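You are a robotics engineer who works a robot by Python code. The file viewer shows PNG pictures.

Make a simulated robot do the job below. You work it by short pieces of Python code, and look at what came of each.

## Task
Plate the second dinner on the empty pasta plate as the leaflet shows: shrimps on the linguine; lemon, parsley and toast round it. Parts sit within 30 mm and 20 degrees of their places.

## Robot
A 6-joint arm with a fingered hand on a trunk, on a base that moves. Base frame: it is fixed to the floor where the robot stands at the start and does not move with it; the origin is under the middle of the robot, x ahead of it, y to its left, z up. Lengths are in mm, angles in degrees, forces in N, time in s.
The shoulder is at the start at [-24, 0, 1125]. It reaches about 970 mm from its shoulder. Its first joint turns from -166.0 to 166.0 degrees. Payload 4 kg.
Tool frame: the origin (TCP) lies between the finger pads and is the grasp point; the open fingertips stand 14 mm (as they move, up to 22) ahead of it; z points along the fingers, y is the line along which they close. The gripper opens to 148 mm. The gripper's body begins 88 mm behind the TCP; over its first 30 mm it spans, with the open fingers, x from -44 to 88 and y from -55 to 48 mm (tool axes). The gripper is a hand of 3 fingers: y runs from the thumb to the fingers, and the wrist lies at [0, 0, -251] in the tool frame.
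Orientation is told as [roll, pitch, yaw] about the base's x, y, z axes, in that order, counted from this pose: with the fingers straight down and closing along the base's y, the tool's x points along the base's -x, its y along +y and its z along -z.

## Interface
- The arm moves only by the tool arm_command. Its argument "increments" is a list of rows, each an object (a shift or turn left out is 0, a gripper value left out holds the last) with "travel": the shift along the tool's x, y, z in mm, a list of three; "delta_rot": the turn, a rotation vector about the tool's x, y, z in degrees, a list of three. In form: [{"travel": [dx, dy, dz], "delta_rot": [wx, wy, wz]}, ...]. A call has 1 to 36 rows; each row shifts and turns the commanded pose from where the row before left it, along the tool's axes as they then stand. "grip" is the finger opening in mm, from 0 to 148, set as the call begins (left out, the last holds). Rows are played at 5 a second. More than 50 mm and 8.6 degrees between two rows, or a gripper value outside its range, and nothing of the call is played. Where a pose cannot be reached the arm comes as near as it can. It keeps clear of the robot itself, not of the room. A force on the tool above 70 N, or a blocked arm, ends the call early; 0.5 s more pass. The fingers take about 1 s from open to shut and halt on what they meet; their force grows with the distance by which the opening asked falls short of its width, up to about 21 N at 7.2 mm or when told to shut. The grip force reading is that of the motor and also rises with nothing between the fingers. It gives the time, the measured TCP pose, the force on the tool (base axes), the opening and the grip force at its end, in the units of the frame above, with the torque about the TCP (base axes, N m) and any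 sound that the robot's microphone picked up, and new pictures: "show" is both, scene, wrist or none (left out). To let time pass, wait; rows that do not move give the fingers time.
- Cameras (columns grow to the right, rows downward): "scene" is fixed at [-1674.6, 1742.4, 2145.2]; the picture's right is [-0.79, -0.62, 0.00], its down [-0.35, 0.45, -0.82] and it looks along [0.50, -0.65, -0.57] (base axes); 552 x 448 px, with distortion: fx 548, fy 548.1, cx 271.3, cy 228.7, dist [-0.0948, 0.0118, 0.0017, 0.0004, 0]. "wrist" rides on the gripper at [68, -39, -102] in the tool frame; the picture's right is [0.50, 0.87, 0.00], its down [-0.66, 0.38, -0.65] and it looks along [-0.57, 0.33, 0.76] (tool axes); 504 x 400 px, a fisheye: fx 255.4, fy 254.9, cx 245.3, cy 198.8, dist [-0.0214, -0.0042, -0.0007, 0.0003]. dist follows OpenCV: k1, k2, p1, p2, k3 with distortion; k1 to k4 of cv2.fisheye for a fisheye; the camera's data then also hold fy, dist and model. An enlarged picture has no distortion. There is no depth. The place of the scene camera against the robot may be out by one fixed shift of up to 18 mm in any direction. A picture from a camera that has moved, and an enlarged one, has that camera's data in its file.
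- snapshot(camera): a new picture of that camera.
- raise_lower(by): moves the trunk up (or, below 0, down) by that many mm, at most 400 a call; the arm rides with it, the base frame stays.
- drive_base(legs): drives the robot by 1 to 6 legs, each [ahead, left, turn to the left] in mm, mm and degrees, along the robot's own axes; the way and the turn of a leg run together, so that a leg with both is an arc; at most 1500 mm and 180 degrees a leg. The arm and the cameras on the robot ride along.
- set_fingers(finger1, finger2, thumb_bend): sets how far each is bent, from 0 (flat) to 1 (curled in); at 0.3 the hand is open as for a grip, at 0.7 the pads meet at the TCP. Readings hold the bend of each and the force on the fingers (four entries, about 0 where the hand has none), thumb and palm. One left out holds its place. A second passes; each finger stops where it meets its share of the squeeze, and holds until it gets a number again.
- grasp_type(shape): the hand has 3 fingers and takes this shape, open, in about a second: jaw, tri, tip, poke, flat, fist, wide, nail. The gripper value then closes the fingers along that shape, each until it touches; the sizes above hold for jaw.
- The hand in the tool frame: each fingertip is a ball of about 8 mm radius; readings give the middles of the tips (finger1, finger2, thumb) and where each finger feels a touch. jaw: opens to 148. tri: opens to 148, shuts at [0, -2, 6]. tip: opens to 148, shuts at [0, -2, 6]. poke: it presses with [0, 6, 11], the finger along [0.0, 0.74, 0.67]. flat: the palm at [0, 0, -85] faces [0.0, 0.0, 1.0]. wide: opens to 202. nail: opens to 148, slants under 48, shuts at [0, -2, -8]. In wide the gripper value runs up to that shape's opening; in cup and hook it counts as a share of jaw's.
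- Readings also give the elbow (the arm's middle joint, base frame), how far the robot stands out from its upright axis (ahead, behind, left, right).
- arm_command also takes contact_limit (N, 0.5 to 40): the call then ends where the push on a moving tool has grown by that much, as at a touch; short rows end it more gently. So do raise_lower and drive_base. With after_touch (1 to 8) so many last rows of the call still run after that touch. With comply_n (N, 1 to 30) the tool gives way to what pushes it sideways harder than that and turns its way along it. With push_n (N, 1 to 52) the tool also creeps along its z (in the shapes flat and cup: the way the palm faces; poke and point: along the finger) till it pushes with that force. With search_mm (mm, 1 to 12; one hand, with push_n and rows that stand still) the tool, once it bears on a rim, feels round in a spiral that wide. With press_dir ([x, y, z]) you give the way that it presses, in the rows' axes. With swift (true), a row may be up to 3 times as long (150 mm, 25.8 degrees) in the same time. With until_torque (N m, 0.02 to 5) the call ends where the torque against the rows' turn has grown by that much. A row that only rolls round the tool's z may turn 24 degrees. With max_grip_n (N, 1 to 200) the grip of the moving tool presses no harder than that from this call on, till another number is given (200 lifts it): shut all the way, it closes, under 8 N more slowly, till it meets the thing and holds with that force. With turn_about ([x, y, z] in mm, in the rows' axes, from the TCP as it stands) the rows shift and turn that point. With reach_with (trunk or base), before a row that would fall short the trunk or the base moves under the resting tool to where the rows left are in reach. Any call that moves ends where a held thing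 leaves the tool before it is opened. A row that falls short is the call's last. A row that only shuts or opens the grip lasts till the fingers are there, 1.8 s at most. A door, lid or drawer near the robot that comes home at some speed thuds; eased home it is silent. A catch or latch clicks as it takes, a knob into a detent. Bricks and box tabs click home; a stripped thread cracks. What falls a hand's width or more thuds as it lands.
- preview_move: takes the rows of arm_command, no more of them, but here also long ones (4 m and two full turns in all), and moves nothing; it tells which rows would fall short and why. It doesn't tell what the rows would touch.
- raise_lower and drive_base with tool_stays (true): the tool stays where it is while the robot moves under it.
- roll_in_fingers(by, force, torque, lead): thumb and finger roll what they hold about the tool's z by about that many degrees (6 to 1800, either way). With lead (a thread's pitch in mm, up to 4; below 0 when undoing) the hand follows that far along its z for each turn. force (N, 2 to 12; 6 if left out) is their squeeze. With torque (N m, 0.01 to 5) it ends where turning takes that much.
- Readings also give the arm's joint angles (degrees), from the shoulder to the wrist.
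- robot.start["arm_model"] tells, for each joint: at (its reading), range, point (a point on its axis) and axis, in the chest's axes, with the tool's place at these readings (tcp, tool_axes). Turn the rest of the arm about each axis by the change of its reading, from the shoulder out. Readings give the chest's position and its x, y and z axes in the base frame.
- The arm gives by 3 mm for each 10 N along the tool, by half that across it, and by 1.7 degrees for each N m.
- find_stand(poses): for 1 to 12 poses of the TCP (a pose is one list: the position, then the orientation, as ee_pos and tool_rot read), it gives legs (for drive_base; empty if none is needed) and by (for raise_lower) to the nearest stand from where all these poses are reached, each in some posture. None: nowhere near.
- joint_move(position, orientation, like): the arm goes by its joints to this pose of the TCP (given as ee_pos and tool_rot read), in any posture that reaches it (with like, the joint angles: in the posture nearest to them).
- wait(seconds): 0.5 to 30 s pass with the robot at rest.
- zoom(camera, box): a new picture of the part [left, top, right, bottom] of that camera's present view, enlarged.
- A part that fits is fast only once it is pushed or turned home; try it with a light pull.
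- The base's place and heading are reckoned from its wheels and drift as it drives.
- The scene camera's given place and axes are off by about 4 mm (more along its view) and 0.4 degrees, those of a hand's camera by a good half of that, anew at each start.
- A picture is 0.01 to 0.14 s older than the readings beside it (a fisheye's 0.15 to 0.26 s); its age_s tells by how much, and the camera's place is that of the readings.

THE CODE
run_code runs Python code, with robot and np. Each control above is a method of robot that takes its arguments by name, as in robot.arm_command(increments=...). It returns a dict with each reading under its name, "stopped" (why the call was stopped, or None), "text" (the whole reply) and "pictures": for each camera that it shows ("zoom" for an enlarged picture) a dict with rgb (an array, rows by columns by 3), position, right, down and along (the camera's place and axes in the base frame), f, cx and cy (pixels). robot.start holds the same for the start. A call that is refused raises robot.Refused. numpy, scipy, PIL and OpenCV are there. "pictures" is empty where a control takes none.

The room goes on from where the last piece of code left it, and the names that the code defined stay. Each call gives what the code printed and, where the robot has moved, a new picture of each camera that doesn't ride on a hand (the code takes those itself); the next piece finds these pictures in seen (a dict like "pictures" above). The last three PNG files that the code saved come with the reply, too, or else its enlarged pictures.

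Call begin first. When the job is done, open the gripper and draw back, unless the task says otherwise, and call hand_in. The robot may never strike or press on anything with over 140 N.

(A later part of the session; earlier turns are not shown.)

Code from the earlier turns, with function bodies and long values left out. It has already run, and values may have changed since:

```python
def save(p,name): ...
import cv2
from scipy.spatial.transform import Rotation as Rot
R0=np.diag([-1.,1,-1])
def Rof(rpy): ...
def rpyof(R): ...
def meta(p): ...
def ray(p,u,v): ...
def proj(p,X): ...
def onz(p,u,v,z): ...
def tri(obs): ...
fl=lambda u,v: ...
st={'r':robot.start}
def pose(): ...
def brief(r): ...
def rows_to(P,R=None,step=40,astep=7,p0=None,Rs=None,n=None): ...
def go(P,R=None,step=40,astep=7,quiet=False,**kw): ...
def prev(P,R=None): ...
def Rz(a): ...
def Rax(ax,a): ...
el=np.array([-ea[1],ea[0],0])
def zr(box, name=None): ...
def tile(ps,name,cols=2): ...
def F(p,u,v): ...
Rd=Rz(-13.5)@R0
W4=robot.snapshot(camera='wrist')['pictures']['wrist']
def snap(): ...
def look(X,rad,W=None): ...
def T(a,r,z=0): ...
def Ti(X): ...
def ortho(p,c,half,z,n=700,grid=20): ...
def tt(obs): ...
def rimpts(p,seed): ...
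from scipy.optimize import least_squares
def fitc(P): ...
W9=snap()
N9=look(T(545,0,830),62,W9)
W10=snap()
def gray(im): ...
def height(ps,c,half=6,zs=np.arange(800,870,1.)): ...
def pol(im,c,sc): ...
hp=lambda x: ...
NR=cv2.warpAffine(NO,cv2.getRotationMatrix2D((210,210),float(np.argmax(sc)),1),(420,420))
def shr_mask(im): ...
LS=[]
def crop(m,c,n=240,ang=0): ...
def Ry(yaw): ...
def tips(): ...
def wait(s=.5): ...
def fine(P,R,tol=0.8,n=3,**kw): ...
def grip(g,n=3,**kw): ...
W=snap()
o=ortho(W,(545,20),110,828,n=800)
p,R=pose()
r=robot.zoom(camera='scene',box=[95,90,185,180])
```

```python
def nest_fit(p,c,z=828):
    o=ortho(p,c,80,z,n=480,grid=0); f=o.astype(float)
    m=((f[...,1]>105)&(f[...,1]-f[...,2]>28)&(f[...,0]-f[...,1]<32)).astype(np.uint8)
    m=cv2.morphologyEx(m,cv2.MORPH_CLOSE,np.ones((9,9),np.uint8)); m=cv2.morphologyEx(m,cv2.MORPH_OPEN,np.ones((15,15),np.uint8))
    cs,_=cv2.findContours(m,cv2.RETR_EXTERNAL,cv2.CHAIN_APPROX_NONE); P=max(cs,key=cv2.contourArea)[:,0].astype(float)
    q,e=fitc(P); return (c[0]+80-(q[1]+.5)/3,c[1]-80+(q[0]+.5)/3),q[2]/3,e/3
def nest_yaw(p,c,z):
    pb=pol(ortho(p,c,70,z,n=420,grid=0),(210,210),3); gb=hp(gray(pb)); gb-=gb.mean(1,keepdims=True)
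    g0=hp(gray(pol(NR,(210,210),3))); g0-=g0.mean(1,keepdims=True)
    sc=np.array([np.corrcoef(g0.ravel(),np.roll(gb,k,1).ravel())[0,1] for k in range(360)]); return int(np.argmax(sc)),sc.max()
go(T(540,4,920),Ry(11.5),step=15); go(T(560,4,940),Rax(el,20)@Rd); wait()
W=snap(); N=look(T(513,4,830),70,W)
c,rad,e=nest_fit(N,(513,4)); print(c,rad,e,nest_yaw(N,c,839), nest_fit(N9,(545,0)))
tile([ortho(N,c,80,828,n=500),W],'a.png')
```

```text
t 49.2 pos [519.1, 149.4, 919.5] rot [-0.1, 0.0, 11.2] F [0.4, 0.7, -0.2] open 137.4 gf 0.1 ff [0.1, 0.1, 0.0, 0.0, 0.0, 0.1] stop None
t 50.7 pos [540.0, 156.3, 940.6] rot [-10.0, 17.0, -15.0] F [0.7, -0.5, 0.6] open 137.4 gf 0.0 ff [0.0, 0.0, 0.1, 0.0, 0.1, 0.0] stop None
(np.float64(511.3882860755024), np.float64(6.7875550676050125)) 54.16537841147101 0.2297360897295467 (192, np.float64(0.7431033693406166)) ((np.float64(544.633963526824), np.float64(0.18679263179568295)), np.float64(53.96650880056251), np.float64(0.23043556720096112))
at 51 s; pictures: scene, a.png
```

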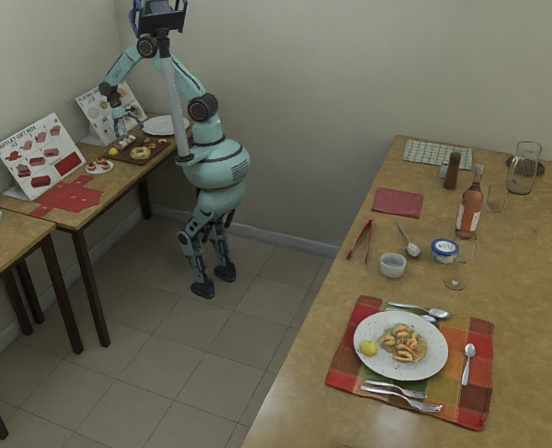

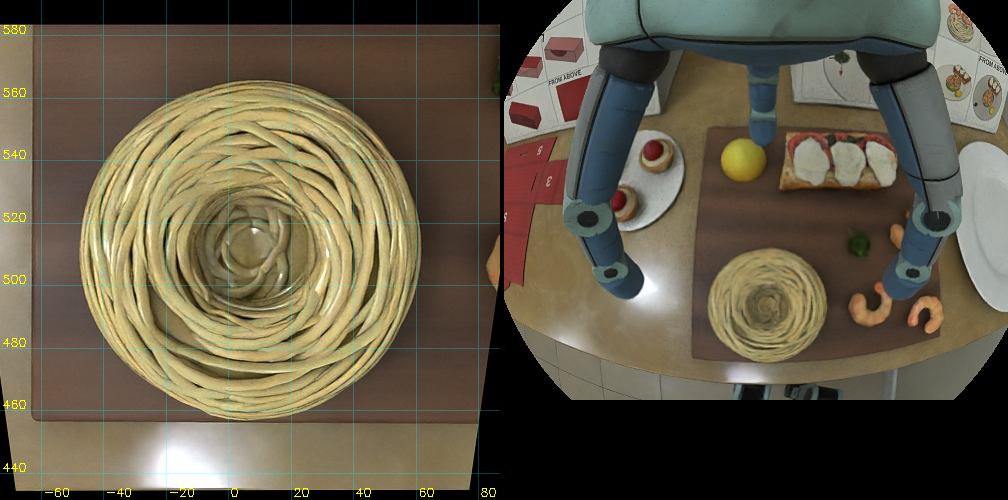

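```python
yaw=-23.5
go(T(*c,900),Ry(yaw),step=20); wait(); go(T(*c,868),Ry(yaw),step=10); wait(); fine(T(*c,868),Ry(yaw))
W=snap(); c2=nest_fit(W,c); print(c2)
if np.linalg.norm(np.array(c2[0])-c)<4:
    go(T(*c,831),Ry(yaw),step=5,contact_limit=4); wait(); brief(st['r']); print(tips())
W=snap(); save(np.rot90(W['rgb'],2),'a.png'); print(nest_fit(W,c))
```

```text
t 52.4 pos [490.7, 135.8, 898.8] rot [-0.1, 0.2, -23.6] F [-0.8, 0.6, -0.1] open 137.4 gf 0.0 ff [0.0, 0.0, 0.0, 0.1, 0.0, 0.1] stop None
t 54.1 pos [492.4, 141.2, 868.9] rot [0.2, 0.1, -23.5] F [0.2, -1.3, 0.2] open 137.4 gf 0.0 ff [0.0, 0.0, 0.0, 0.1, 0.1, 0.0] stop None
t 57.6 pos [491.5, 140.0, 867.3] rot [0.1, 0.1, -23.5] F [0.0, 1.5, -0.8] open 137.4 gf 0.0 ff [0.0, 0.1, 0.1, 0.0, 0.0, 0.0] stop None
  table [511.02   5.36 867.3 ]
((np.float64(513.0547222546567), np.float64(7.567280424033527)), np.float64(56.99798702060149), np.float64(0.664306827474808))
t 59.7 pos [493.0, 137.7, 832.7] rot [0.2, 0.1, -23.5] F [-0.2, 0.1, -0.1] open 137.4 gf 0.1 ff [0.1, 0.0, 0.0, 0.1, 0.1, 0.0] stop None
t 60.2 pos [493.0, 137.8, 832.6] rot [0.1, 0.1, -23.5] F [-0.4, -0.7, -0.2] open 137.4 gf 0.1 ff [0.0, 0.0, 0.0, 0.0, 0.0, 0.1] stop None
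[[486.48 -64.43 826.48]
 [588.32  20.49 826.65]
 [462.28  66.94 826.47]]
((np.float64(515.9687890909462), np.float64(8.545448012061627)), np.float64(58.943039639036925), np.float64(0.9580077483572799))
at 60 s; pictures: scene, a.png
```

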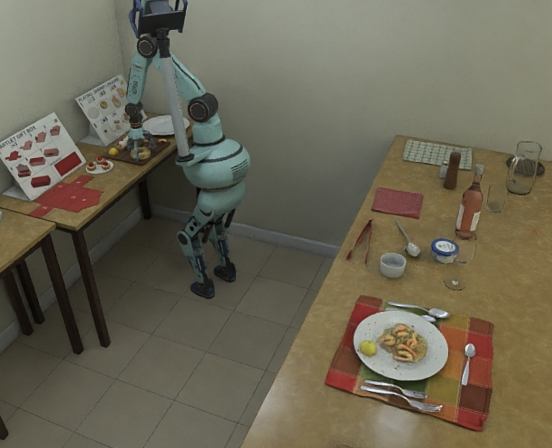

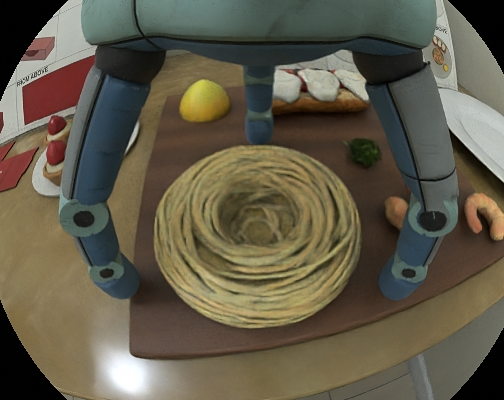

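```python
def up(dz,step=5,**kw):
    p,R=pose(); n=max(1,int(np.ceil(abs(dz)/step)))
    r=robot.arm_command(increments=[{'travel':(R.T@np.array([0,0,dz/n])).tolist()}]*n,**kw); st['r']=r; brief(r); return r
up(-2,contact_limit=4)
grip(118); r=grip(90,n=6,max_grip_n=7); print(r['text'])
F0=wait(1)['mean force']; print(F0)
up(20,step=4); r=wait(1); print(r['text'])
W=snap(); save(np.rot90(W['rgb'],2),'a.png')
```

```text
t 60.8 pos [493.0, 137.5, 829.3] rot [0.0, 0.1, -23.6] F [0.4, -0.2, -0.1] open 137.4 gf 0.0 ff [0.0, 0.0, 0.1, 0.1, 0.0, 0.0] stop None
t 62.3 pos [493.0, 137.5, 829.4] rot [0.1, 0.2, -23.5] F [-0.2, 0.2, 0.5] open 117.9 gf 0.0 ff [0.0, 0.0, 0.0, 0.0, 0.0, 0.1] stop None
t 63.9 pos [493.1, 137.5, 829.1] rot [0.2, 0.1, -23.6] F [-1.4, 0.1, 1.1] open 101.4 gf 7.5 ff [5.9, 4.9, 0.1, 0.1, 4.5, 0.0] stop None
time: 63.9
ee_pos: [493.1, 137.5, 829.1]
tool_rot: [0.2, 0.1, -23.6]
contact_force: [-1.4, 0.1, 1.1]
mean force: [0.0, 0.21, 0.24]
torque: [-0.06, 0.02, -0.02]
opening: 101.4
grasp_force: 7.5
shape: jaw
bend: [0.42, 0.44, 0.42]
finger forces: [5.9, 4.9, 0.1, 0.1, 4.5, 0.0]
fingertips: [[51.6, 29.7, 5.9], [-48.8, 27.1, 5.2], [-0.3, -62.4, 6.0]]
touch: [[47.1, 25.3, 4.6], [-44.3, 24.6, 5.5], [0.7, -55.7, 4.7]]
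joint angles: [-21.1, 29.7, 0.0, 127.8, -9.6, 15.6, -36.3]
elbow: [377.8, 75.8, 1400.2]
joints allow a turn about the tool's z of: [210.0, -140.0]
trunk travel left (down, up): [-275.0, 42.0]
robot x, y, heading: [162.3, -1.0, -0.3]
stands out: [413.0, 278.0, 355.0, 260.0]
chest position: [106.3, -2.2, 1129.4]
chest axes: [[0.9912, -0.0003, -0.1323], [0.0003, 1.0, 0.0], [0.1323, 0.0, 0.9912]]
[-0.1, -0.47, 0.07]
t 66.3 pos [491.6, 137.6, 850.5] rot [0.2, 0.1, -23.5] F [0.4, -1.0, -0.9] open 101.3 gf 6.6 ff [5.5, 4.8, 0.0, 0.0, 4.5, 0.1] stop None
time: 67.3
ee_pos: [491.8, 137.6, 850.3]
tool_rot: [0.1, 0.1, -23.5]
contact_force: [-0.5, 0.4, -0.8]
mean force: [-0.06, -0.02, -1.45]
torque: [0.0, 0.06, 0.01]
opening: 101.3
grasp_force: 7.2
shape: jaw
bend: [0.42, 0.44, 0.42]
finger forces: [5.5, 4.8, 0.0, 0.1, 4.4, 0.0]
fingertips: [[51.6, 29.7, 5.9], [-48.8, 27.1, 5.2], [-0.3, -62.4, 6.0]]
touch: [[47.1, 26.1, 4.0], [-44.3, 24.0, 4.7], [0.8, -55.5, 5.5]]
joint angles: [-21.3, 26.4, 0.0, 128.3, -8.2, 18.3, -37.6]
elbow: [363.4, 67.6, 1414.3]
trunk travel left (down, up): [-275.0, 42.0]
robot x, y, heading: [162.3, -1.0, -0.3]
stands out: [412.0, 278.0, 355.0, 260.0]
chest position: [106.4, -2.2, 1129.4]
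chest axes: [[0.9912, -0.0003, -0.1323], [0.0003, 1.0, 0.0], [0.1323, 0.0, 0.9912]]
at 67 s; pictures: scene, a.png
```

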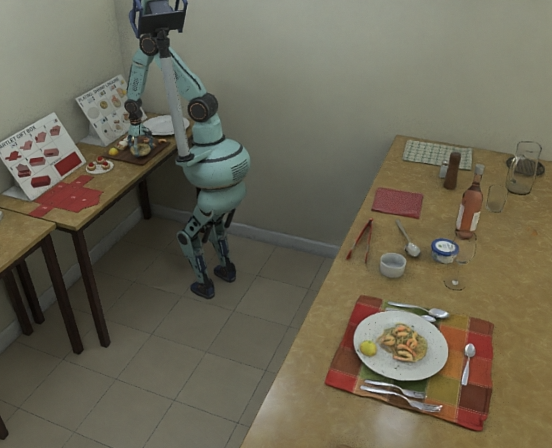

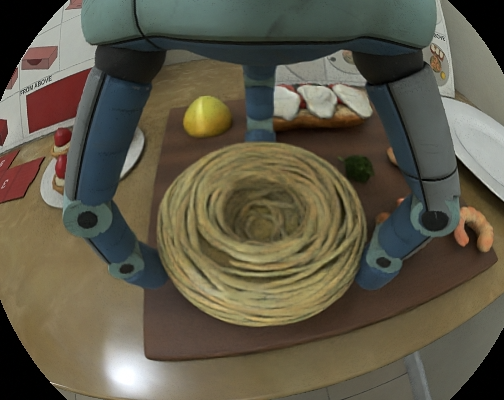

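```python
def gcen():
    t=np.array(st['r']['fingertips'])[:,:2]
    A=2*(t[1:]-t[0]); b=(t[1:]**2).sum(1)-(t[0]**2).sum(); c=np.linalg.solve(A,b); return np.array([c[0],c[1],0])
gc=gcen(); print(gc)
up(60,step=10)
Rp=Ry(-191.5)
prev(T(582,381,910),Rp)
go(T(560,250,915),Ry(-100),step=15,astep=5); wait()
Wp=snap(); save(np.rot90(Wp['rgb'],2),'a.png')
o=ortho(Wp,(582,381),170,823,n=680); cv2.circle(o,(340,340),277,(255,0,0),1); save(o,'b.png')
```

```text
[ 2.22 -3.15  0.  ]
t 68.9 pos [493.7, 138.6, 908.4] rot [0.2, 0.1, -23.4] F [-0.2, -0.4, -0.6] open 101.1 gf 6.6 ff [5.4, 4.8, 0.1, 0.0, 4.7, 0.0] stop None
every row is in reach
fingertips at the last pose, as now bent (base frame): [[708.0, -240.0, 906.0], [611.0, -218.0, 906.0], [677.0, -140.0, 906.0]]
t 72.8 pos [606.8, -81.8, 916.7] rot [-0.1, -0.3, -100.2] F [0.5, -0.5, -0.9] open 101.5 gf 6.9 ff [5.1, 4.7, 0.1, 0.1, 4.8, 0.0] stop None
at 73 s; pictures: scene, a.png, b.png
```

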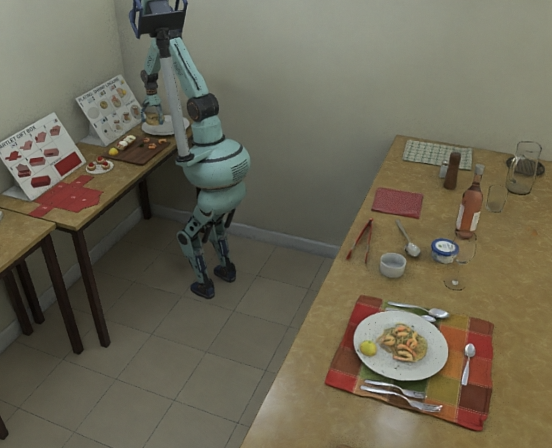

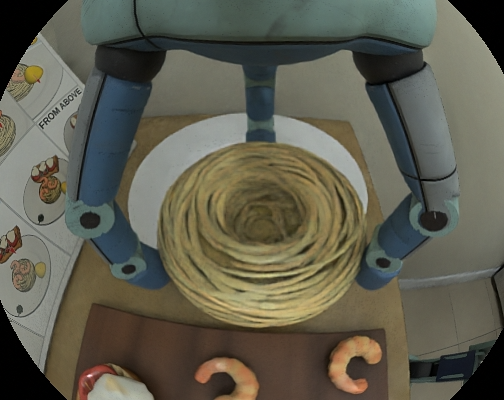

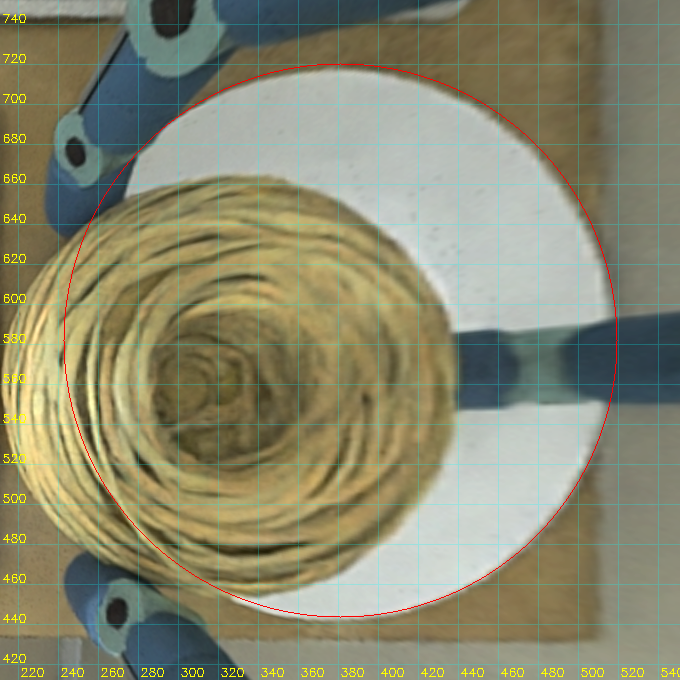

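```python
PC=np.array([581.5,380.5])
P=T(*PC,0)-Rp@gc
go(P+[0,0,900],Rp,step=15,astep=5); wait()
go(P+[0,0,850],Rp,step=8); wait(); print(Ti(pose()[0]+pose()[1]@gc))
p,R=pose(); 
go(P+[0,0,838],Rp,step=4,contact_limit=2); wait(); print(Ti(pose()[0]+pose()[1]@gc))
r=up(-24,step=1.5,contact_limit=2); r=wait(1); print(r['text'])
W=snap(); save(np.rot90(W['rgb'],2),'a.png')
```

```text
t 77.6 pos [662.7, -201.8, 897.8] rot [0.0, 0.2, 168.4] F [0.0, 0.3, -0.9] open 100.8 gf 7.4 ff [4.8, 5.0, 0.0, 0.1, 5.7, 0.0] stop None
t 79.8 pos [661.3, -200.5, 849.4] rot [-0.1, 0.3, 168.6] F [0.5, -0.2, -0.5] open 101.1 gf 6.8 ff [4.8, 4.6, 0.0, 0.1, 5.4, 0.0] stop None
[580.46 378.29 849.52]
t 81.3 pos [664.0, -204.3, 838.1] rot [0.0, -0.5, 168.6] F [0.4, -0.1, -1.0] open 101.0 gf 6.9 ff [4.4, 5.1, 0.0, 0.0, 5.7, 0.1] stop None
[581.9  382.58 838.18]
t 84.9 pos [662.8, -205.4, 821.8] rot [-0.1, -0.5, 168.6] F [0.3, 0.1, -0.9] open 100.9 gf 6.4 ff [4.9, 5.0, 0.1, 0.0, 5.5, 0.0] stop stopped in row 13: the force on the tool changed by as much as was asked; the commanded pose now lies on the row's line, as far along as the tool got
time: 85.9
ee_pos: [662.8, -205.3, 821.8]
tool_rot: [-0.1, -0.5, 168.6]
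contact_force: [0.3, -0.2, -0.8]
mean force: [-0.32, -0.15, -0.8]
torque: [0.02, -0.01, 0.02]
opening: 101.0
grasp_force: 7.4
shape: jaw
bend: [0.43, 0.44, 0.42]
finger forces: [4.6, 5.2, 0.0, 0.0, 5.4, 0.0]
fingertips: [[50.7, 28.6, 6.4], [-48.7, 26.8, 5.7], [0.3, -61.8, 6.6]]
touch: [[46.7, 25.7, 4.8], [-43.9, 22.9, 5.0], [1.4, -56.8, 5.0]]
joint angles: [20.9, 45.8, 0.0, 88.7, 4.3, 39.0, 77.3]
elbow: [439.9, -105.3, 1319.8]
trunk travel left (down, up): [-275.0, 42.0]
robot x, y, heading: [162.3, -1.0, -0.3]
stands out: [605.0, 278.0, 355.0, 262.0]
chest position: [106.3, -2.2, 1129.4]
chest axes: [[0.9912, -0.0003, -0.1323], [0.0003, 1.0, 0.0], [0.1323, -0.0001, 0.9912]]
at 86 s; pictures: scene, a.png
```

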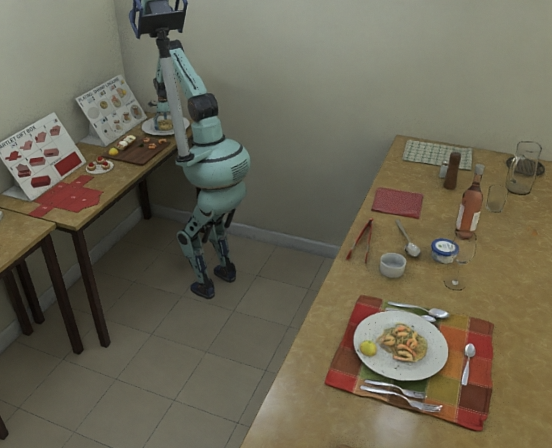

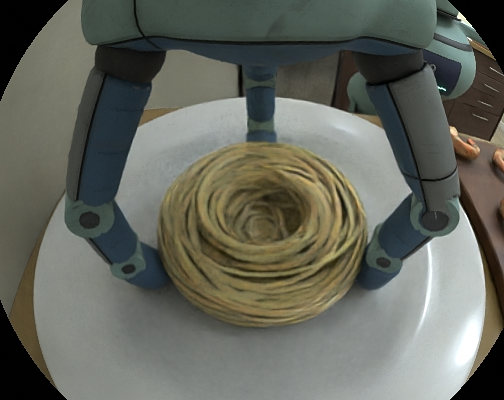

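```python
up(-1,step=1); print(wait(1)['mean force'])
grip(116); up(25,step=4); up(70,step=15)
go(T(590,381,960),Ry(-100)); go(T(610,381,1000),Rax(el,30)@Rd); grip(148); wait()
W=snap(); N=look(T(*PC,825),70,W); PP=look(T(*PC,820),150,W)
NC,rad,e=nest_fit(N,PC,821); print(NC,rad,e,nest_yaw(N,NC,832))
cc=rimpts(PP,(100,250)); print(fitc(np.array([Ti(onz(PP,*q,822))[:2] for q in cc[::5]])))
tile([ortho(N,PC,80,830,n=504),PP],'a.png')
```

```text
t 86.4 pos [662.4, -205.6, 821.4] rot [-0.3, -0.6, 168.7] F [-0.2, 0.3, -0.2] open 100.9 gf 6.8 ff [4.5, 5.1, 0.1, 0.0, 5.4, 0.1] stop None
[-0.02, -0.14, -0.03]
t 89.0 pos [662.1, -204.2, 822.7] rot [-0.2, -0.6, 168.7] F [-0.8, 0.5, -0.5] open 116.5 gf 0.0 ff [0.1, 0.1, 0.0, 0.0, 0.0, 0.1] stop None
t 90.9 pos [662.4, -202.5, 846.8] rot [0.1, -0.6, 168.5] F [1.4, 0.1, -0.5] open 116.5 gf 0.0 ff [0.1, 0.0, 0.1, 0.1, 0.0, 0.0] stop None
t 92.2 pos [662.7, -203.4, 918.1] rot [0.1, -0.5, 168.5] F [0.9, -0.8, -0.2] open 116.5 gf 0.0 ff [0.0, 0.1, 0.1, 0.0, 0.1, 0.0] stop None
t 95.4 pos [674.7, -198.9, 958.3] rot [-0.1, 0.0, -100.2] F [-1.0, -0.5, 0.2] open 116.5 gf 0.1 ff [0.1, 0.0, 0.1, 0.1, 0.1, 0.1] stop None
t 98.4 pos [690.4, -192.1, 998.3] rot [-16.3, 25.7, -17.3] F [-0.7, 0.8, -0.2] open 116.6 gf 0.1 ff [0.0, 0.0, 0.0, 0.0, 0.1, 0.0] stop None
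t 99.7 pos [690.3, -192.0, 998.2] rot [-16.4, 25.7, -17.5] F [0.4, -0.5, 0.4] open 148.0 gf 0.0 ff [0.0, 0.1, 0.0, 0.0, 0.0, 0.0] stop None
(np.float64(583.8975058207586), np.float64(380.32867070387965)) 54.13502157224915 0.22288574792857693 (2, np.float64(0.6867087611905979))
(array([583.3 , 380.87, 138.33]), np.float64(0.18760983271239695))
at 100 s; pictures: scene, a.png
```

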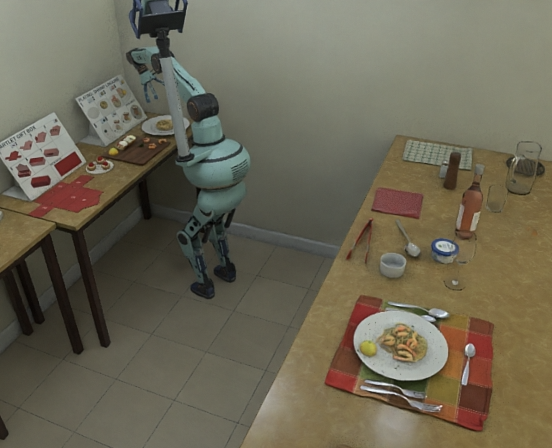

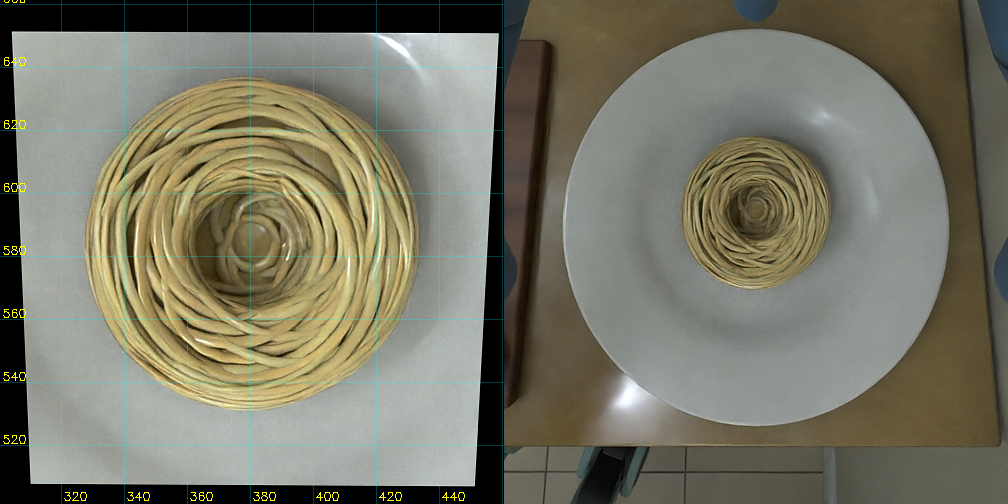

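```python
PC=np.array([583.,380.7])
go(T(560,150,940),Rax(el,25)@Rd); wait()
W11=snap(); SS=look(T(530,145,818),85,W11)
def shr_mask(im):
    f=im.astype(float); m=((f[...,0]>140)&(f[...,0]-f[...,2]>55)&(f[...,0]-f[...,1]>20)).astype(np.uint8)
    m=cv2.morphologyEx(m,cv2.MORPH_CLOSE,np.ones((5,5),np.uint8)); return cv2.morphologyEx(m,cv2.MORPH_OPEN,np.ones((3,3),np.uint8))
def shrimp(p,c,z=818):
    o=ortho(p,c,40,z,n=240,grid=0); m=shr_mask(o)
    n,lab,stats,cen=cv2.connectedComponentsWithStats(m)
    ks=[k for k in range(1,n) if stats[k,4]>2000]; k=min(ks,key=lambda k:np.linalg.norm(cen[k]-120)); m=(lab==k).astype(np.uint8)
    cs,_=cv2.findContours(m,cv2.RETR_EXTERNAL,cv2.CHAIN_APPROX_NONE); cv2.drawContours(m,cs,-1,1,-1)
    ys,xs=np.nonzero(m); cc=np.array([xs.mean(),ys.mean()]); pos=np.array((c[0]+40-(cc[1]+.5)/3,c[1]-40+(cc[0]+.5)/3))
    t=crop(*LS[0]); io=[]
    for a in range(360):
        u=crop(m,cc,ang=a); io.append((u&t).sum()/(u|t).sum())
    v=o.copy(); cv2.drawContours(v,cs,-1,(0,255,0),1)
    return dict(pos=pos,ang=int(np.argmax(io)),iou=max(io),m=crop(m,cc),vis=v,area=m.sum()/9)
SA,SB,SC=[shrimp(look(T(*c,818),45,W11),c) for c in [(503,110),(577,163),(483,181)]]
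for s_ in (SA,SB,SC): print(s_['pos'],s_['ang'],s_['iou'],s_['area'])
save(cv2.resize(np.hstack([s_['vis'] for s_ in (SA,SB,SC)]),None,fx=1.8,fy=1.8),'a.png'); save(np.rot90(SS['rgb'],2),'b.png')
```

```text
t 102.1 pos [579.2, 17.0, 942.0] rot [-12.9, 21.2, -15.7] F [-0.1, 0.1, -0.3] open 148.0 gf 0.0 ff [0.0, 0.1, 0.0, 0.0, 0.0, 0.0] stop None
[502.94 109.39] 63 0.8277520814061055 1190.111111111111
[577.22 163.66] 52 0.8074851911685514 1230.5555555555557
[484.14 181.66] 294 0.8374614449948593 1177.6666666666667
at 103 s; pictures: scene, a.png, b.png
```

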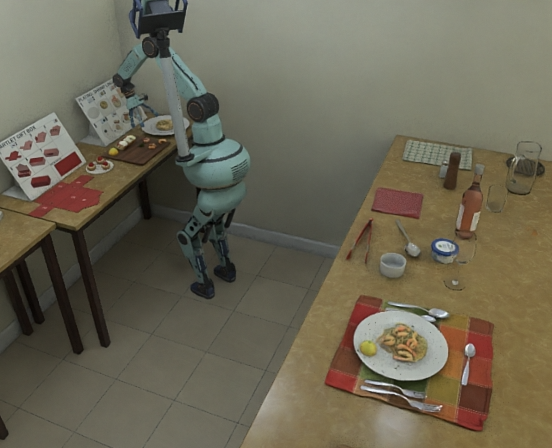

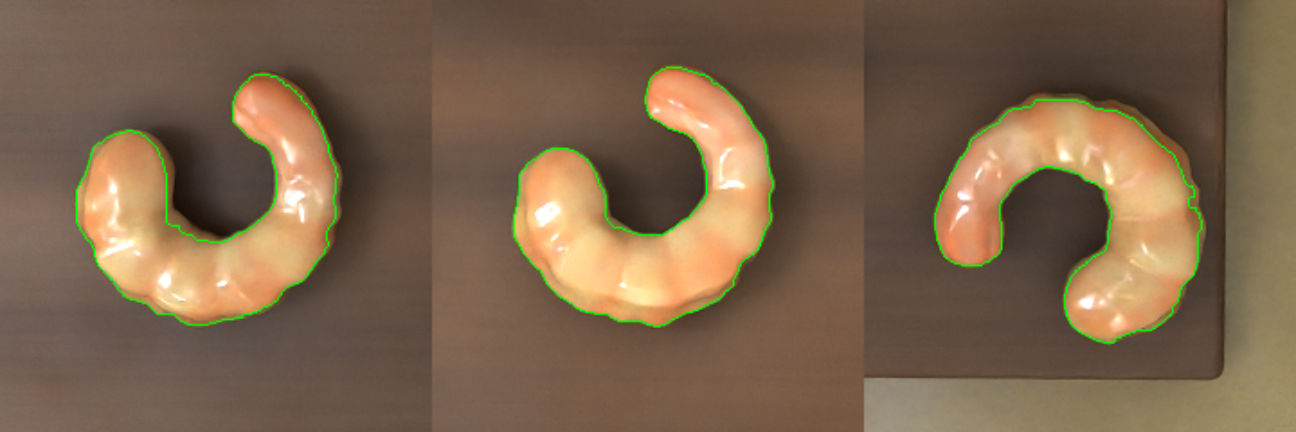

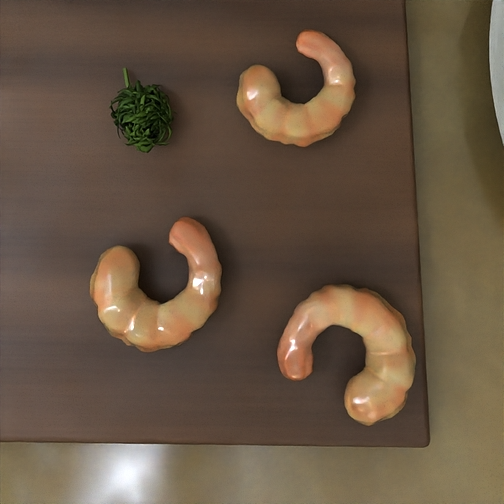

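```python
TM=(np.mean([crop(s_['m'].astype(np.float32),np.array([120,120.]),ang=s_['ang']) for s_ in (SA,SB,SC)],0)>.5).astype(np.uint8)
DT=cv2.distanceTransform(1-TM,cv2.DIST_L2,5)/3
from scipy.ndimage import map_coordinates
def dist(xy): return map_coordinates(DT,[[120-3*xy[1]],[120+3*xy[0]]],order=1,mode='nearest')[0]
u=lambda a:np.array([np.cos(np.radians(a)),np.sin(np.radians(a))])
def rot2(a): return np.array([u(a),u(a+90)]).T
GP={}
for ph in range(60,131,5):
    f=lambda q:[dist(q[:2]+q[2]*u(ph+k))-7.5 for k in (0,120,240)]
    s_=least_squares(f,[-2,2,31],diff_step=.05); q=s_.x; GP[ph]=q
    nrm=[]
    for k in (0,120,240):
        x=q[:2]+q[2]*u(ph+k); g=np.array([dist(x+[1,0])-dist(x-[1,0]),dist(x+[0,1])-dist(x-[0,1])]); nrm.append(int((np.degrees(np.arctan2(g[1],g[0]))-ph-k+180)%360-180))
    print(ph,q,s_.cost.round(2),nrm)
def draw(rad,ph):
    im=np.full((480,480,3),200,np.uint8); cv2.circle(im,(240,240),54*3,(220,200,120),-1); cv2.circle(im,(240,240),20*3,(150,130,70),-1)
    for k in (0,120,240):
        c_=rot2(k)@(rad*u(83.3)); M=cv2.getRotationMatrix2D((120,120),k,1); M[:,2]+=[120+3*c_[0],120-3*c_[1]]
        im[cv2.warpAffine(TM,M,(480,480))>0]=(240,130,90)
    q=GP[ph]
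    for k in (0,120,240):
        for d in (0,3):
            x=rad*u(83.3)+q[:2]+(q[2]+d)*u(ph+k); cv2.circle(im,(int(240+3*x[0]),int(240-3*x[1])),24,(0,0,255),1)
    return im
tile([draw(29.6,95),draw(33,85),draw(33,75),draw(35,80)],'a.png')
```

```text
60 [ 3.1   1.   27.28] 0.0 [-15, -52, 15]
65 [ 2.02  1.82 27.97] 0.0 [-9, -42, 17]
70 [ 0.71  2.12 28.68] 0.0 [-10, -42, 0]
75 [ 0.05  2.3  29.42] 0.0 [-17, -26, -1]
80 [-0.72  2.21 29.92] 0.0 [0, -23, 2]
85 [-1.46  1.92 30.2 ] 0.0 [-5, -25, 7]
90 [-2.26  1.91 30.59] 0.0 [-5, -22, 12]
95 [-3.13  2.17 30.78] 0.0 [-5, -23, 11]
100 [-3.69  1.95 31.07] 0.0 [-2, -10, 1]
105 [-4.03  2.14 31.21] 0.0 [-3, -3, 3]
110 [-4.08  2.33 31.24] 0.0 [-6, 0, -1]
115 [-4.24  2.16 31.51] 0.0 [-1, -20, 5]
120 [-4.56  1.48 31.69] 0.0 [4, -15, -1]
125 [-4.75  0.96 31.7 ] 0.0 [2, -6, 4]
130 [-4.75  0.56 31.6 ] 0.0 [12, -6, 1]
at 103 s; pictures: a.png
```

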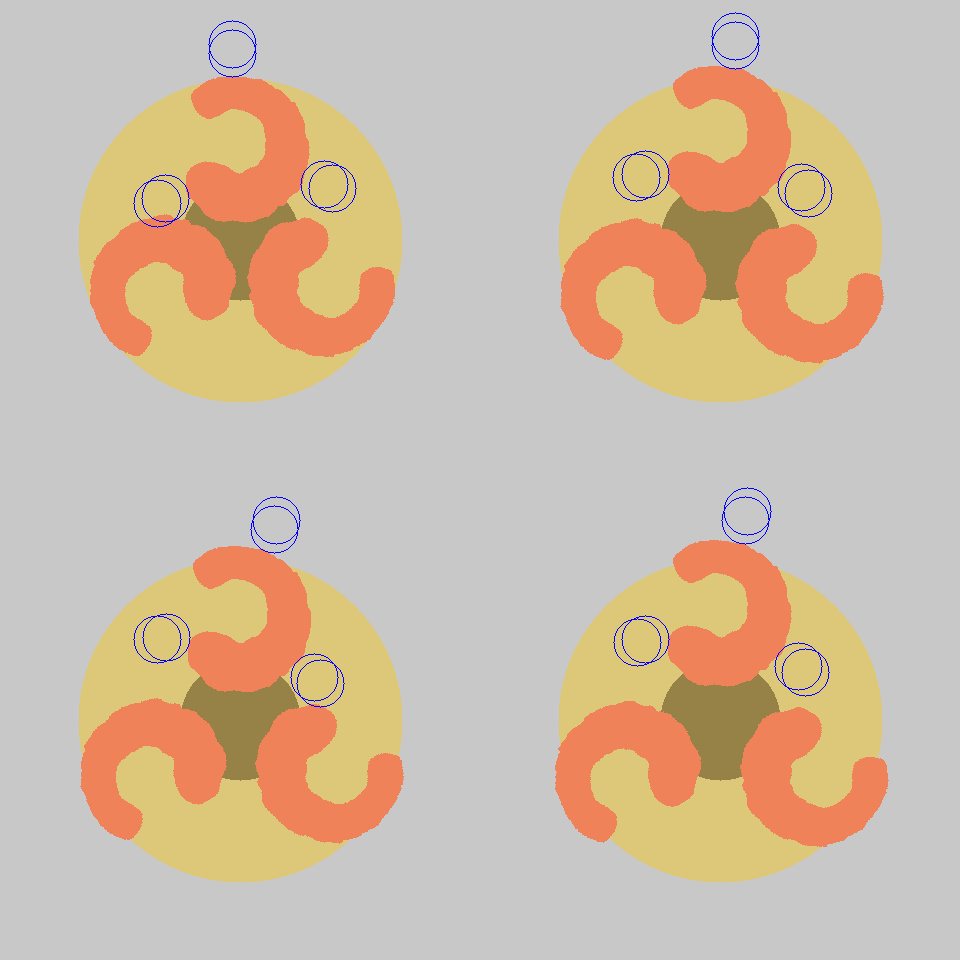

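```python
def goT(c,z,R,**kw): return go(T(c[0],c[1],z),R,**kw)
def settle(P,R,n=3,tol=.8):
    for i in range(n):
        p,Rc=pose(); e=np.array(P)-p
        rv=Rot.from_matrix(Rc.T@R).as_rotvec()
        if np.linalg.norm(e)<tol and np.degrees(np.linalg.norm(rv))<.6: break
        st['r']=robot.arm_command(increments=[{'travel':(0.6*Rc.T@e).tolist(),'delta_rot':np.degrees(.6*rv).tolist()},{}],contact_limit=3)
    print('settled',Ti(pose()[0]),st['r']['tool_rot'],st['r']['stopped'])
def plan(S,ph,k=0):
    q=GP[ph]; off=rot2(-S['ang'])@q[:2]
    g=S['pos']+off[::-1]; yaw=(ph-S['ang']+k)-103.5
    return g,yaw
def mark(W,pts,name,col=(255,0,0)):
    im=W['rgb'].copy()
    for uv in proj(W,pts): cv2.circle(im,(int(round(uv[0])),int(round(uv[1]))),2,col,-1)
    im=np.rot90(im,2)
    if name: save(im,name)
    return im
ph=105; g,yaw=plan(SA,ph); print(g,yaw)
grip(66); goT(g,900,Ry(yaw)); goT(g,860,Ry(yaw),step=10); wait(); settle(T(*g,860),Ry(yaw))
W=snap(); Z=look(T(*SA['pos'],818),45,W); S2=shrimp(Z,SA['pos']); print(S2['pos'],S2['ang'],S2['iou'])
tile([W,Z],'a.png')
```

```text
[507.5  109.47] -61.5
t 104.7 pos [579.3, 16.7, 942.1] rot [-12.9, 21.2, -15.7] F [-0.1, 0.1, -0.3] open 66.4 gf 0.0 ff [0.0, 0.0, 0.1, 0.0, 0.1, 0.1] stop None
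t 106.8 pos [518.1, 38.4, 901.1] rot [0.0, 0.3, -61.7] F [-0.2, -0.6, -0.7] open 66.8 gf 0.1 ff [0.0, 0.0, 0.0, 0.1, 0.0, 0.0] stop None
t 108.1 pos [518.6, 39.5, 858.4] rot [-0.1, -0.1, -61.6] F [-0.7, 0.0, 0.2] open 66.8 gf 0.1 ff [0.1, 0.1, 0.0, 0.1, 0.0, 0.0] stop None
settled [507.56 110.71 860.3 ] [0.0, 0.0, -61.5] None
[502.67 112.65] 65 0.7787381158167676
at 110 s; pictures: scene, a.png
```

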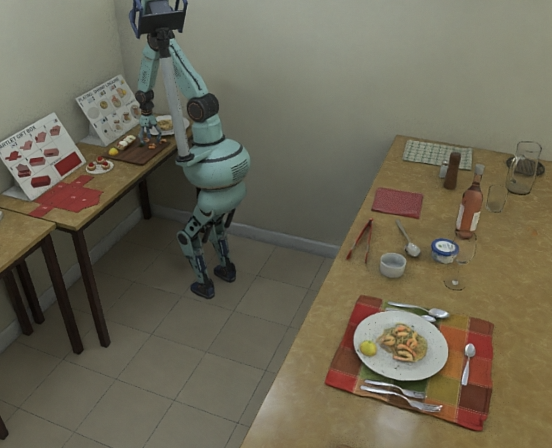

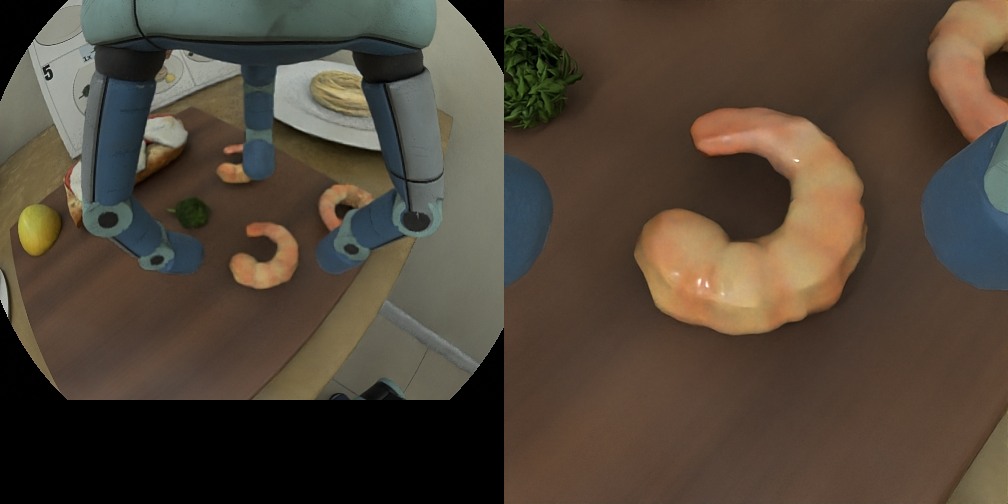

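```python
goT(g+[0,1.5],835,Ry(yaw),step=5,contact_limit=2.5); wait()
r=up(-18,step=1.5,contact_limit=2.5); r=wait(1); print(r['mean force'],tips(),r['finger forces'])
W=snap(); save(np.rot90(W['rgb'],2),'a.png')
```

```text
t 112.0 pos [517.2, 38.8, 836.1] rot [-0.1, -0.1, -61.1] F [0.3, 0.3, -0.1] open 66.8 gf 0.0 ff [0.1, 0.0, 0.2, 0.0, 0.0, 0.1] stop None
t 114.6 pos [517.4, 39.9, 826.8] rot [0.0, -0.1, -61.1] F [-0.1, 0.0, 1.9] open 66.9 gf 0.1 ff [0.7, 0.1, 0.1, 0.0, 0.0, 0.1] stop stopped in row 8: the force on the tool changed by as much as was asked; the commanded pose now lies on the row's line, as far along as the tool got
[-0.17, -0.17, 0.93] [[519.35  69.58 820.74]
 [535.23 137.97 822.44]
 [467.45 117.76 821.53]] [1.6, 0.0, 0.0, 0.0, 0.0, 0.0]
at 116 s; pictures: scene, a.png
```

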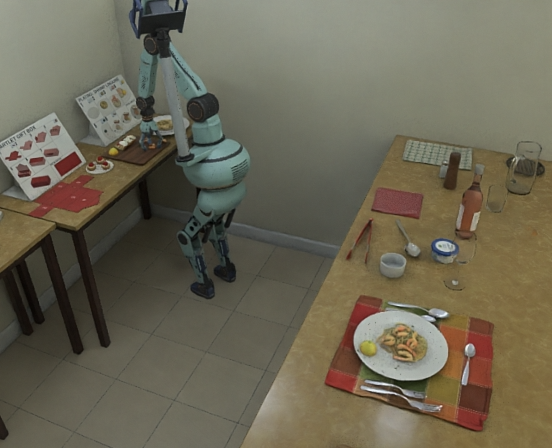

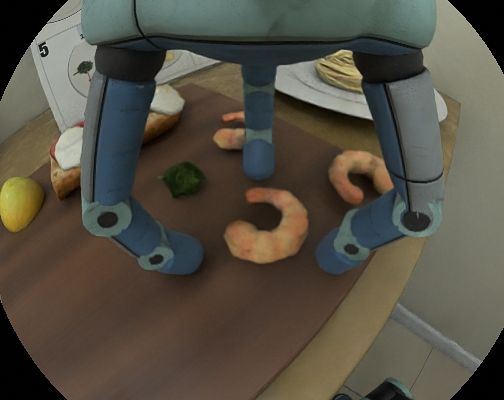

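```python
up(0.7,step=1)
r=grip(30,n=8,max_grip_n=4); print(r['fingertips'],r.get('touch'))
Wa=snap(); zg=pose()[0][2]
up(8,step=2); up(16,step=4); r=wait(1); brief(r); print(r['mean force'],r['fingertips'],r.get('touch'))
Wb=snap(); Z=look(pose()[0]+[0,0,-7],42,Wb); tile([Wa,Wb,Z],'a.png',3)
```

```text
t 115.9 pos [516.7, 39.5, 828.0] rot [0.0, 0.0, -61.1] F [-0.6, -0.7, 0.4] open 66.7 gf 0.0 ff [0.6, 0.0, 0.0, 0.0, 0.0, 0.0] stop None
t 118.1 pos [516.7, 39.6, 827.9] rot [-0.1, -0.1, -61.1] F [-0.3, -0.6, -0.1] open 43.7 gf 3.6 ff [3.9, 3.1, 0.0, 0.1, 3.7, 0.1] stop None
[[24.9, 14.7, 5.8], [-26.7, 15.3, 5.7], [0.2, -29.4, 6.5]] [[20.8, 12.3, 4.8], [-21.3, 12.3, 7.7], [0.0, -24.2, 6.5]]
t 119.2 pos [517.0, 40.0, 835.6] rot [-0.1, -0.1, -61.1] F [0.0, -0.2, -0.3] open 43.7 gf 4.0 ff [3.8, 3.1, 0.1, 0.0, 3.5, 0.0] stop None
t 120.5 pos [517.5, 40.5, 851.7] rot [-0.1, -0.1, -61.1] F [0.0, -0.4, 0.2] open 43.7 gf 3.8 ff [3.7, 3.1, 0.0, 0.0, 3.6, 0.0] stop None
t 121.5 pos [517.2, 40.3, 851.5] rot [-0.1, -0.1, -61.1] F [0.2, 0.9, 0.0] open 43.7 gf 4.4 ff [3.7, 3.0, 0.1, 0.0, 3.7, 0.0] stop None
[-0.11, 0.08, -0.05] [[24.9, 14.7, 5.8], [-26.7, 15.3, 5.7], [0.2, -29.4, 6.5]] [[20.4, 11.8, 5.0], [-21.1, 11.9, 6.9], [0.0, -24.2, 5.5]]
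at 121 s; pictures: scene, a.png
```

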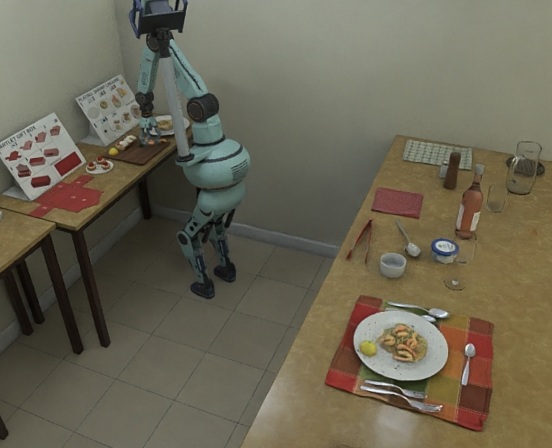

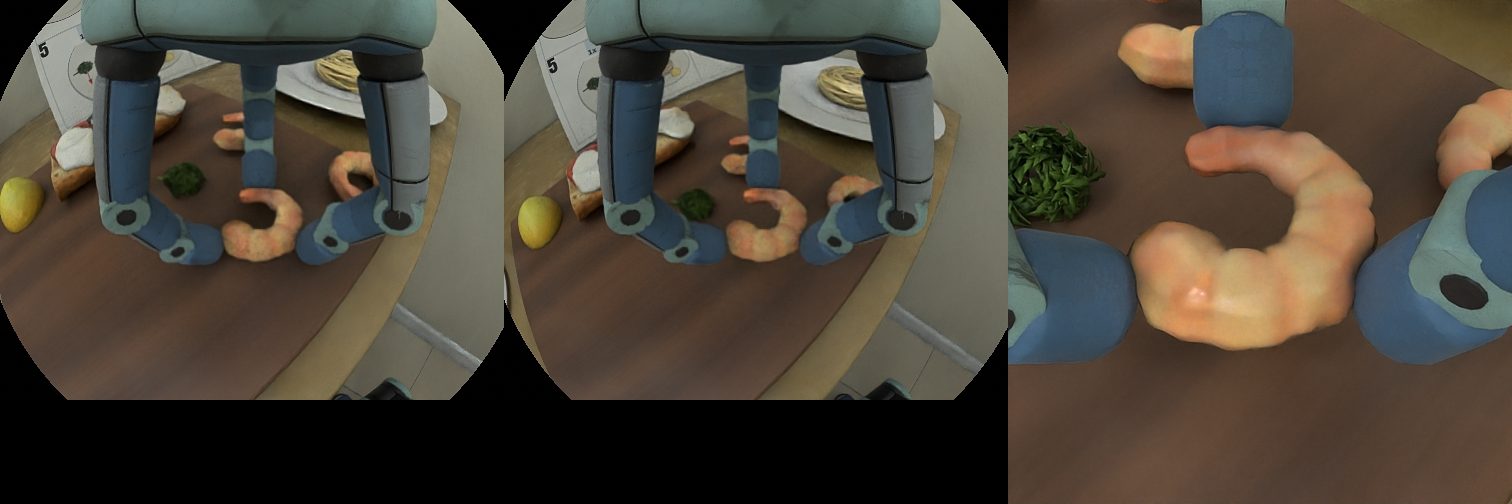

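```python
def inhand(dz=-8):
    p,R=pose(); W=snap(); Z=look(p+[0,0,dz],42,W); t=Ti(p)
    S=shrimp(Z,t[:2],p[2]+dz); 
    return S,R.T@(T(*S['pos'],p[2])-p)
S,off=inhand(); print(S['pos'],S['ang'],S['iou'],off, 'expected off',Ti(pose()[0])[:2]-(g-SA['pos']))
def curyaw(): return st['r']['tool_rot'][2]
Rp=Ry(curyaw()+S['ang']); print(curyaw()+S['ang'])
def starget(k,rad=31.5):
    x=rot2(k)@(rad*u(83.3)); return PC+x[::-1]
tg=starget(0); P=T(*tg,0)-Rp@off; P[2]=0; print(tg,Ti(P))
up(45,step=12)
go(P+[0,0,895],Rp,step=20,astep=5); wait(); go(P+[0,0,868],Rp,step=6); wait(); settle(P+[0,0,868],Rp)
W=snap(); print(nest_fit(W,PC,823))
tile([W,ortho(W,PC,80,834,n=500),cv2.resize(S['vis'],(480,480))],'a.png',3)
```

```text
[507.95 110.86] 62 0.7631351538195644 [-2.68  0.03  0.  ] expected off [502.79 108.18]
0.8999999999999986
[614.28 384.38] [611.7  383.68   0.  ]
t 122.6 pos [517.1, 41.3, 896.1] rot [0.0, -0.1, -61.1] F [-1.4, 0.1, -0.5] open 43.7 gf 3.8 ff [3.6, 3.1, 0.0, 0.0, 3.6, 0.0] stop None
t 126.1 pos [695.6, -194.9, 895.1] rot [-0.1, 0.2, 0.5] F [-0.1, -0.7, 0.9] open 43.7 gf 4.1 ff [3.8, 3.2, 0.0, 0.1, 4.6, 0.0] stop None
t 128.0 pos [695.9, -194.8, 869.2] rot [0.0, 0.1, 0.9] F [0.6, 0.1, 0.0] open 43.7 gf 4.4 ff [3.8, 3.1, 0.0, 0.1, 4.6, 0.0] stop None
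settled [611.06 383.44 867.7 ] [0.0, 0.1, 0.9] None
((np.float64(572.2543361605734), np.float64(381.43184281659376)), np.float64(42.654876829772), np.float64(9.046748808154438))
at 130 s; pictures: scene, a.png
```

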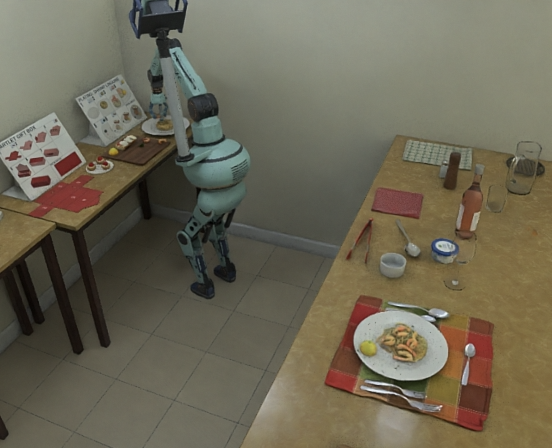

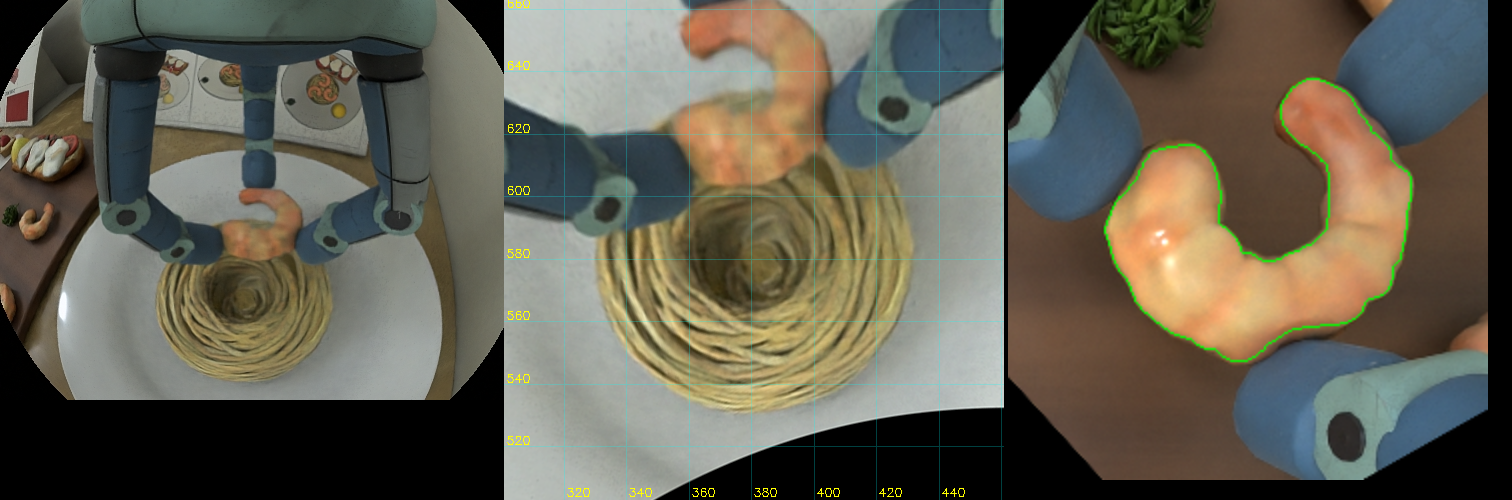

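```python
up(-10,step=2.5,contact_limit=2)
r=up(-16,step=1,contact_limit=1.8); r=wait(1); print(r['mean force'],tips(),r['finger forces'],r.get('touch'))
W=snap(); Z=look(pose()[0]+[0,0,-7],60,W); tile([W,Z],'a.png')
r=robot.zoom(camera='scene',box=[135,90,195,145]); save(r['pictures']['zoom'],'b.png')
```

```text
t 131.6 pos [693.5, -194.3, 856.7] rot [0.0, 0.1, 0.9] F [-0.8, 0.4, -0.2] open 44.1 gf 3.7 ff [3.4, 3.4, 0.0, 0.1, 4.4, 0.1] stop None
t 134.2 pos [693.8, -195.2, 850.5] rot [-0.1, 0.0, 0.9] F [0.0, -0.1, 1.6] open 43.7 gf 3.9 ff [3.6, 3.5, 0.1, 0.1, 3.9, 0.0] stop stopped in row 11: the force on the tool changed by as much as was asked; the commanded pose now lies on the row's line, as far along as the tool got
[0.06, -0.15, 1.4] [[589.79 363.27 844.67]
 [638.2  376.16 845.17]
 [601.66 411.85 844.45]] [3.7, 3.6, 0.0, 0.0, 3.8, 0.1] [[20.4, 11.7, 4.5], [-19.5, 13.1, 8.0], [0.6, -23.1, 4.2]]
at 135 s; pictures: scene, a.png, b.png
```

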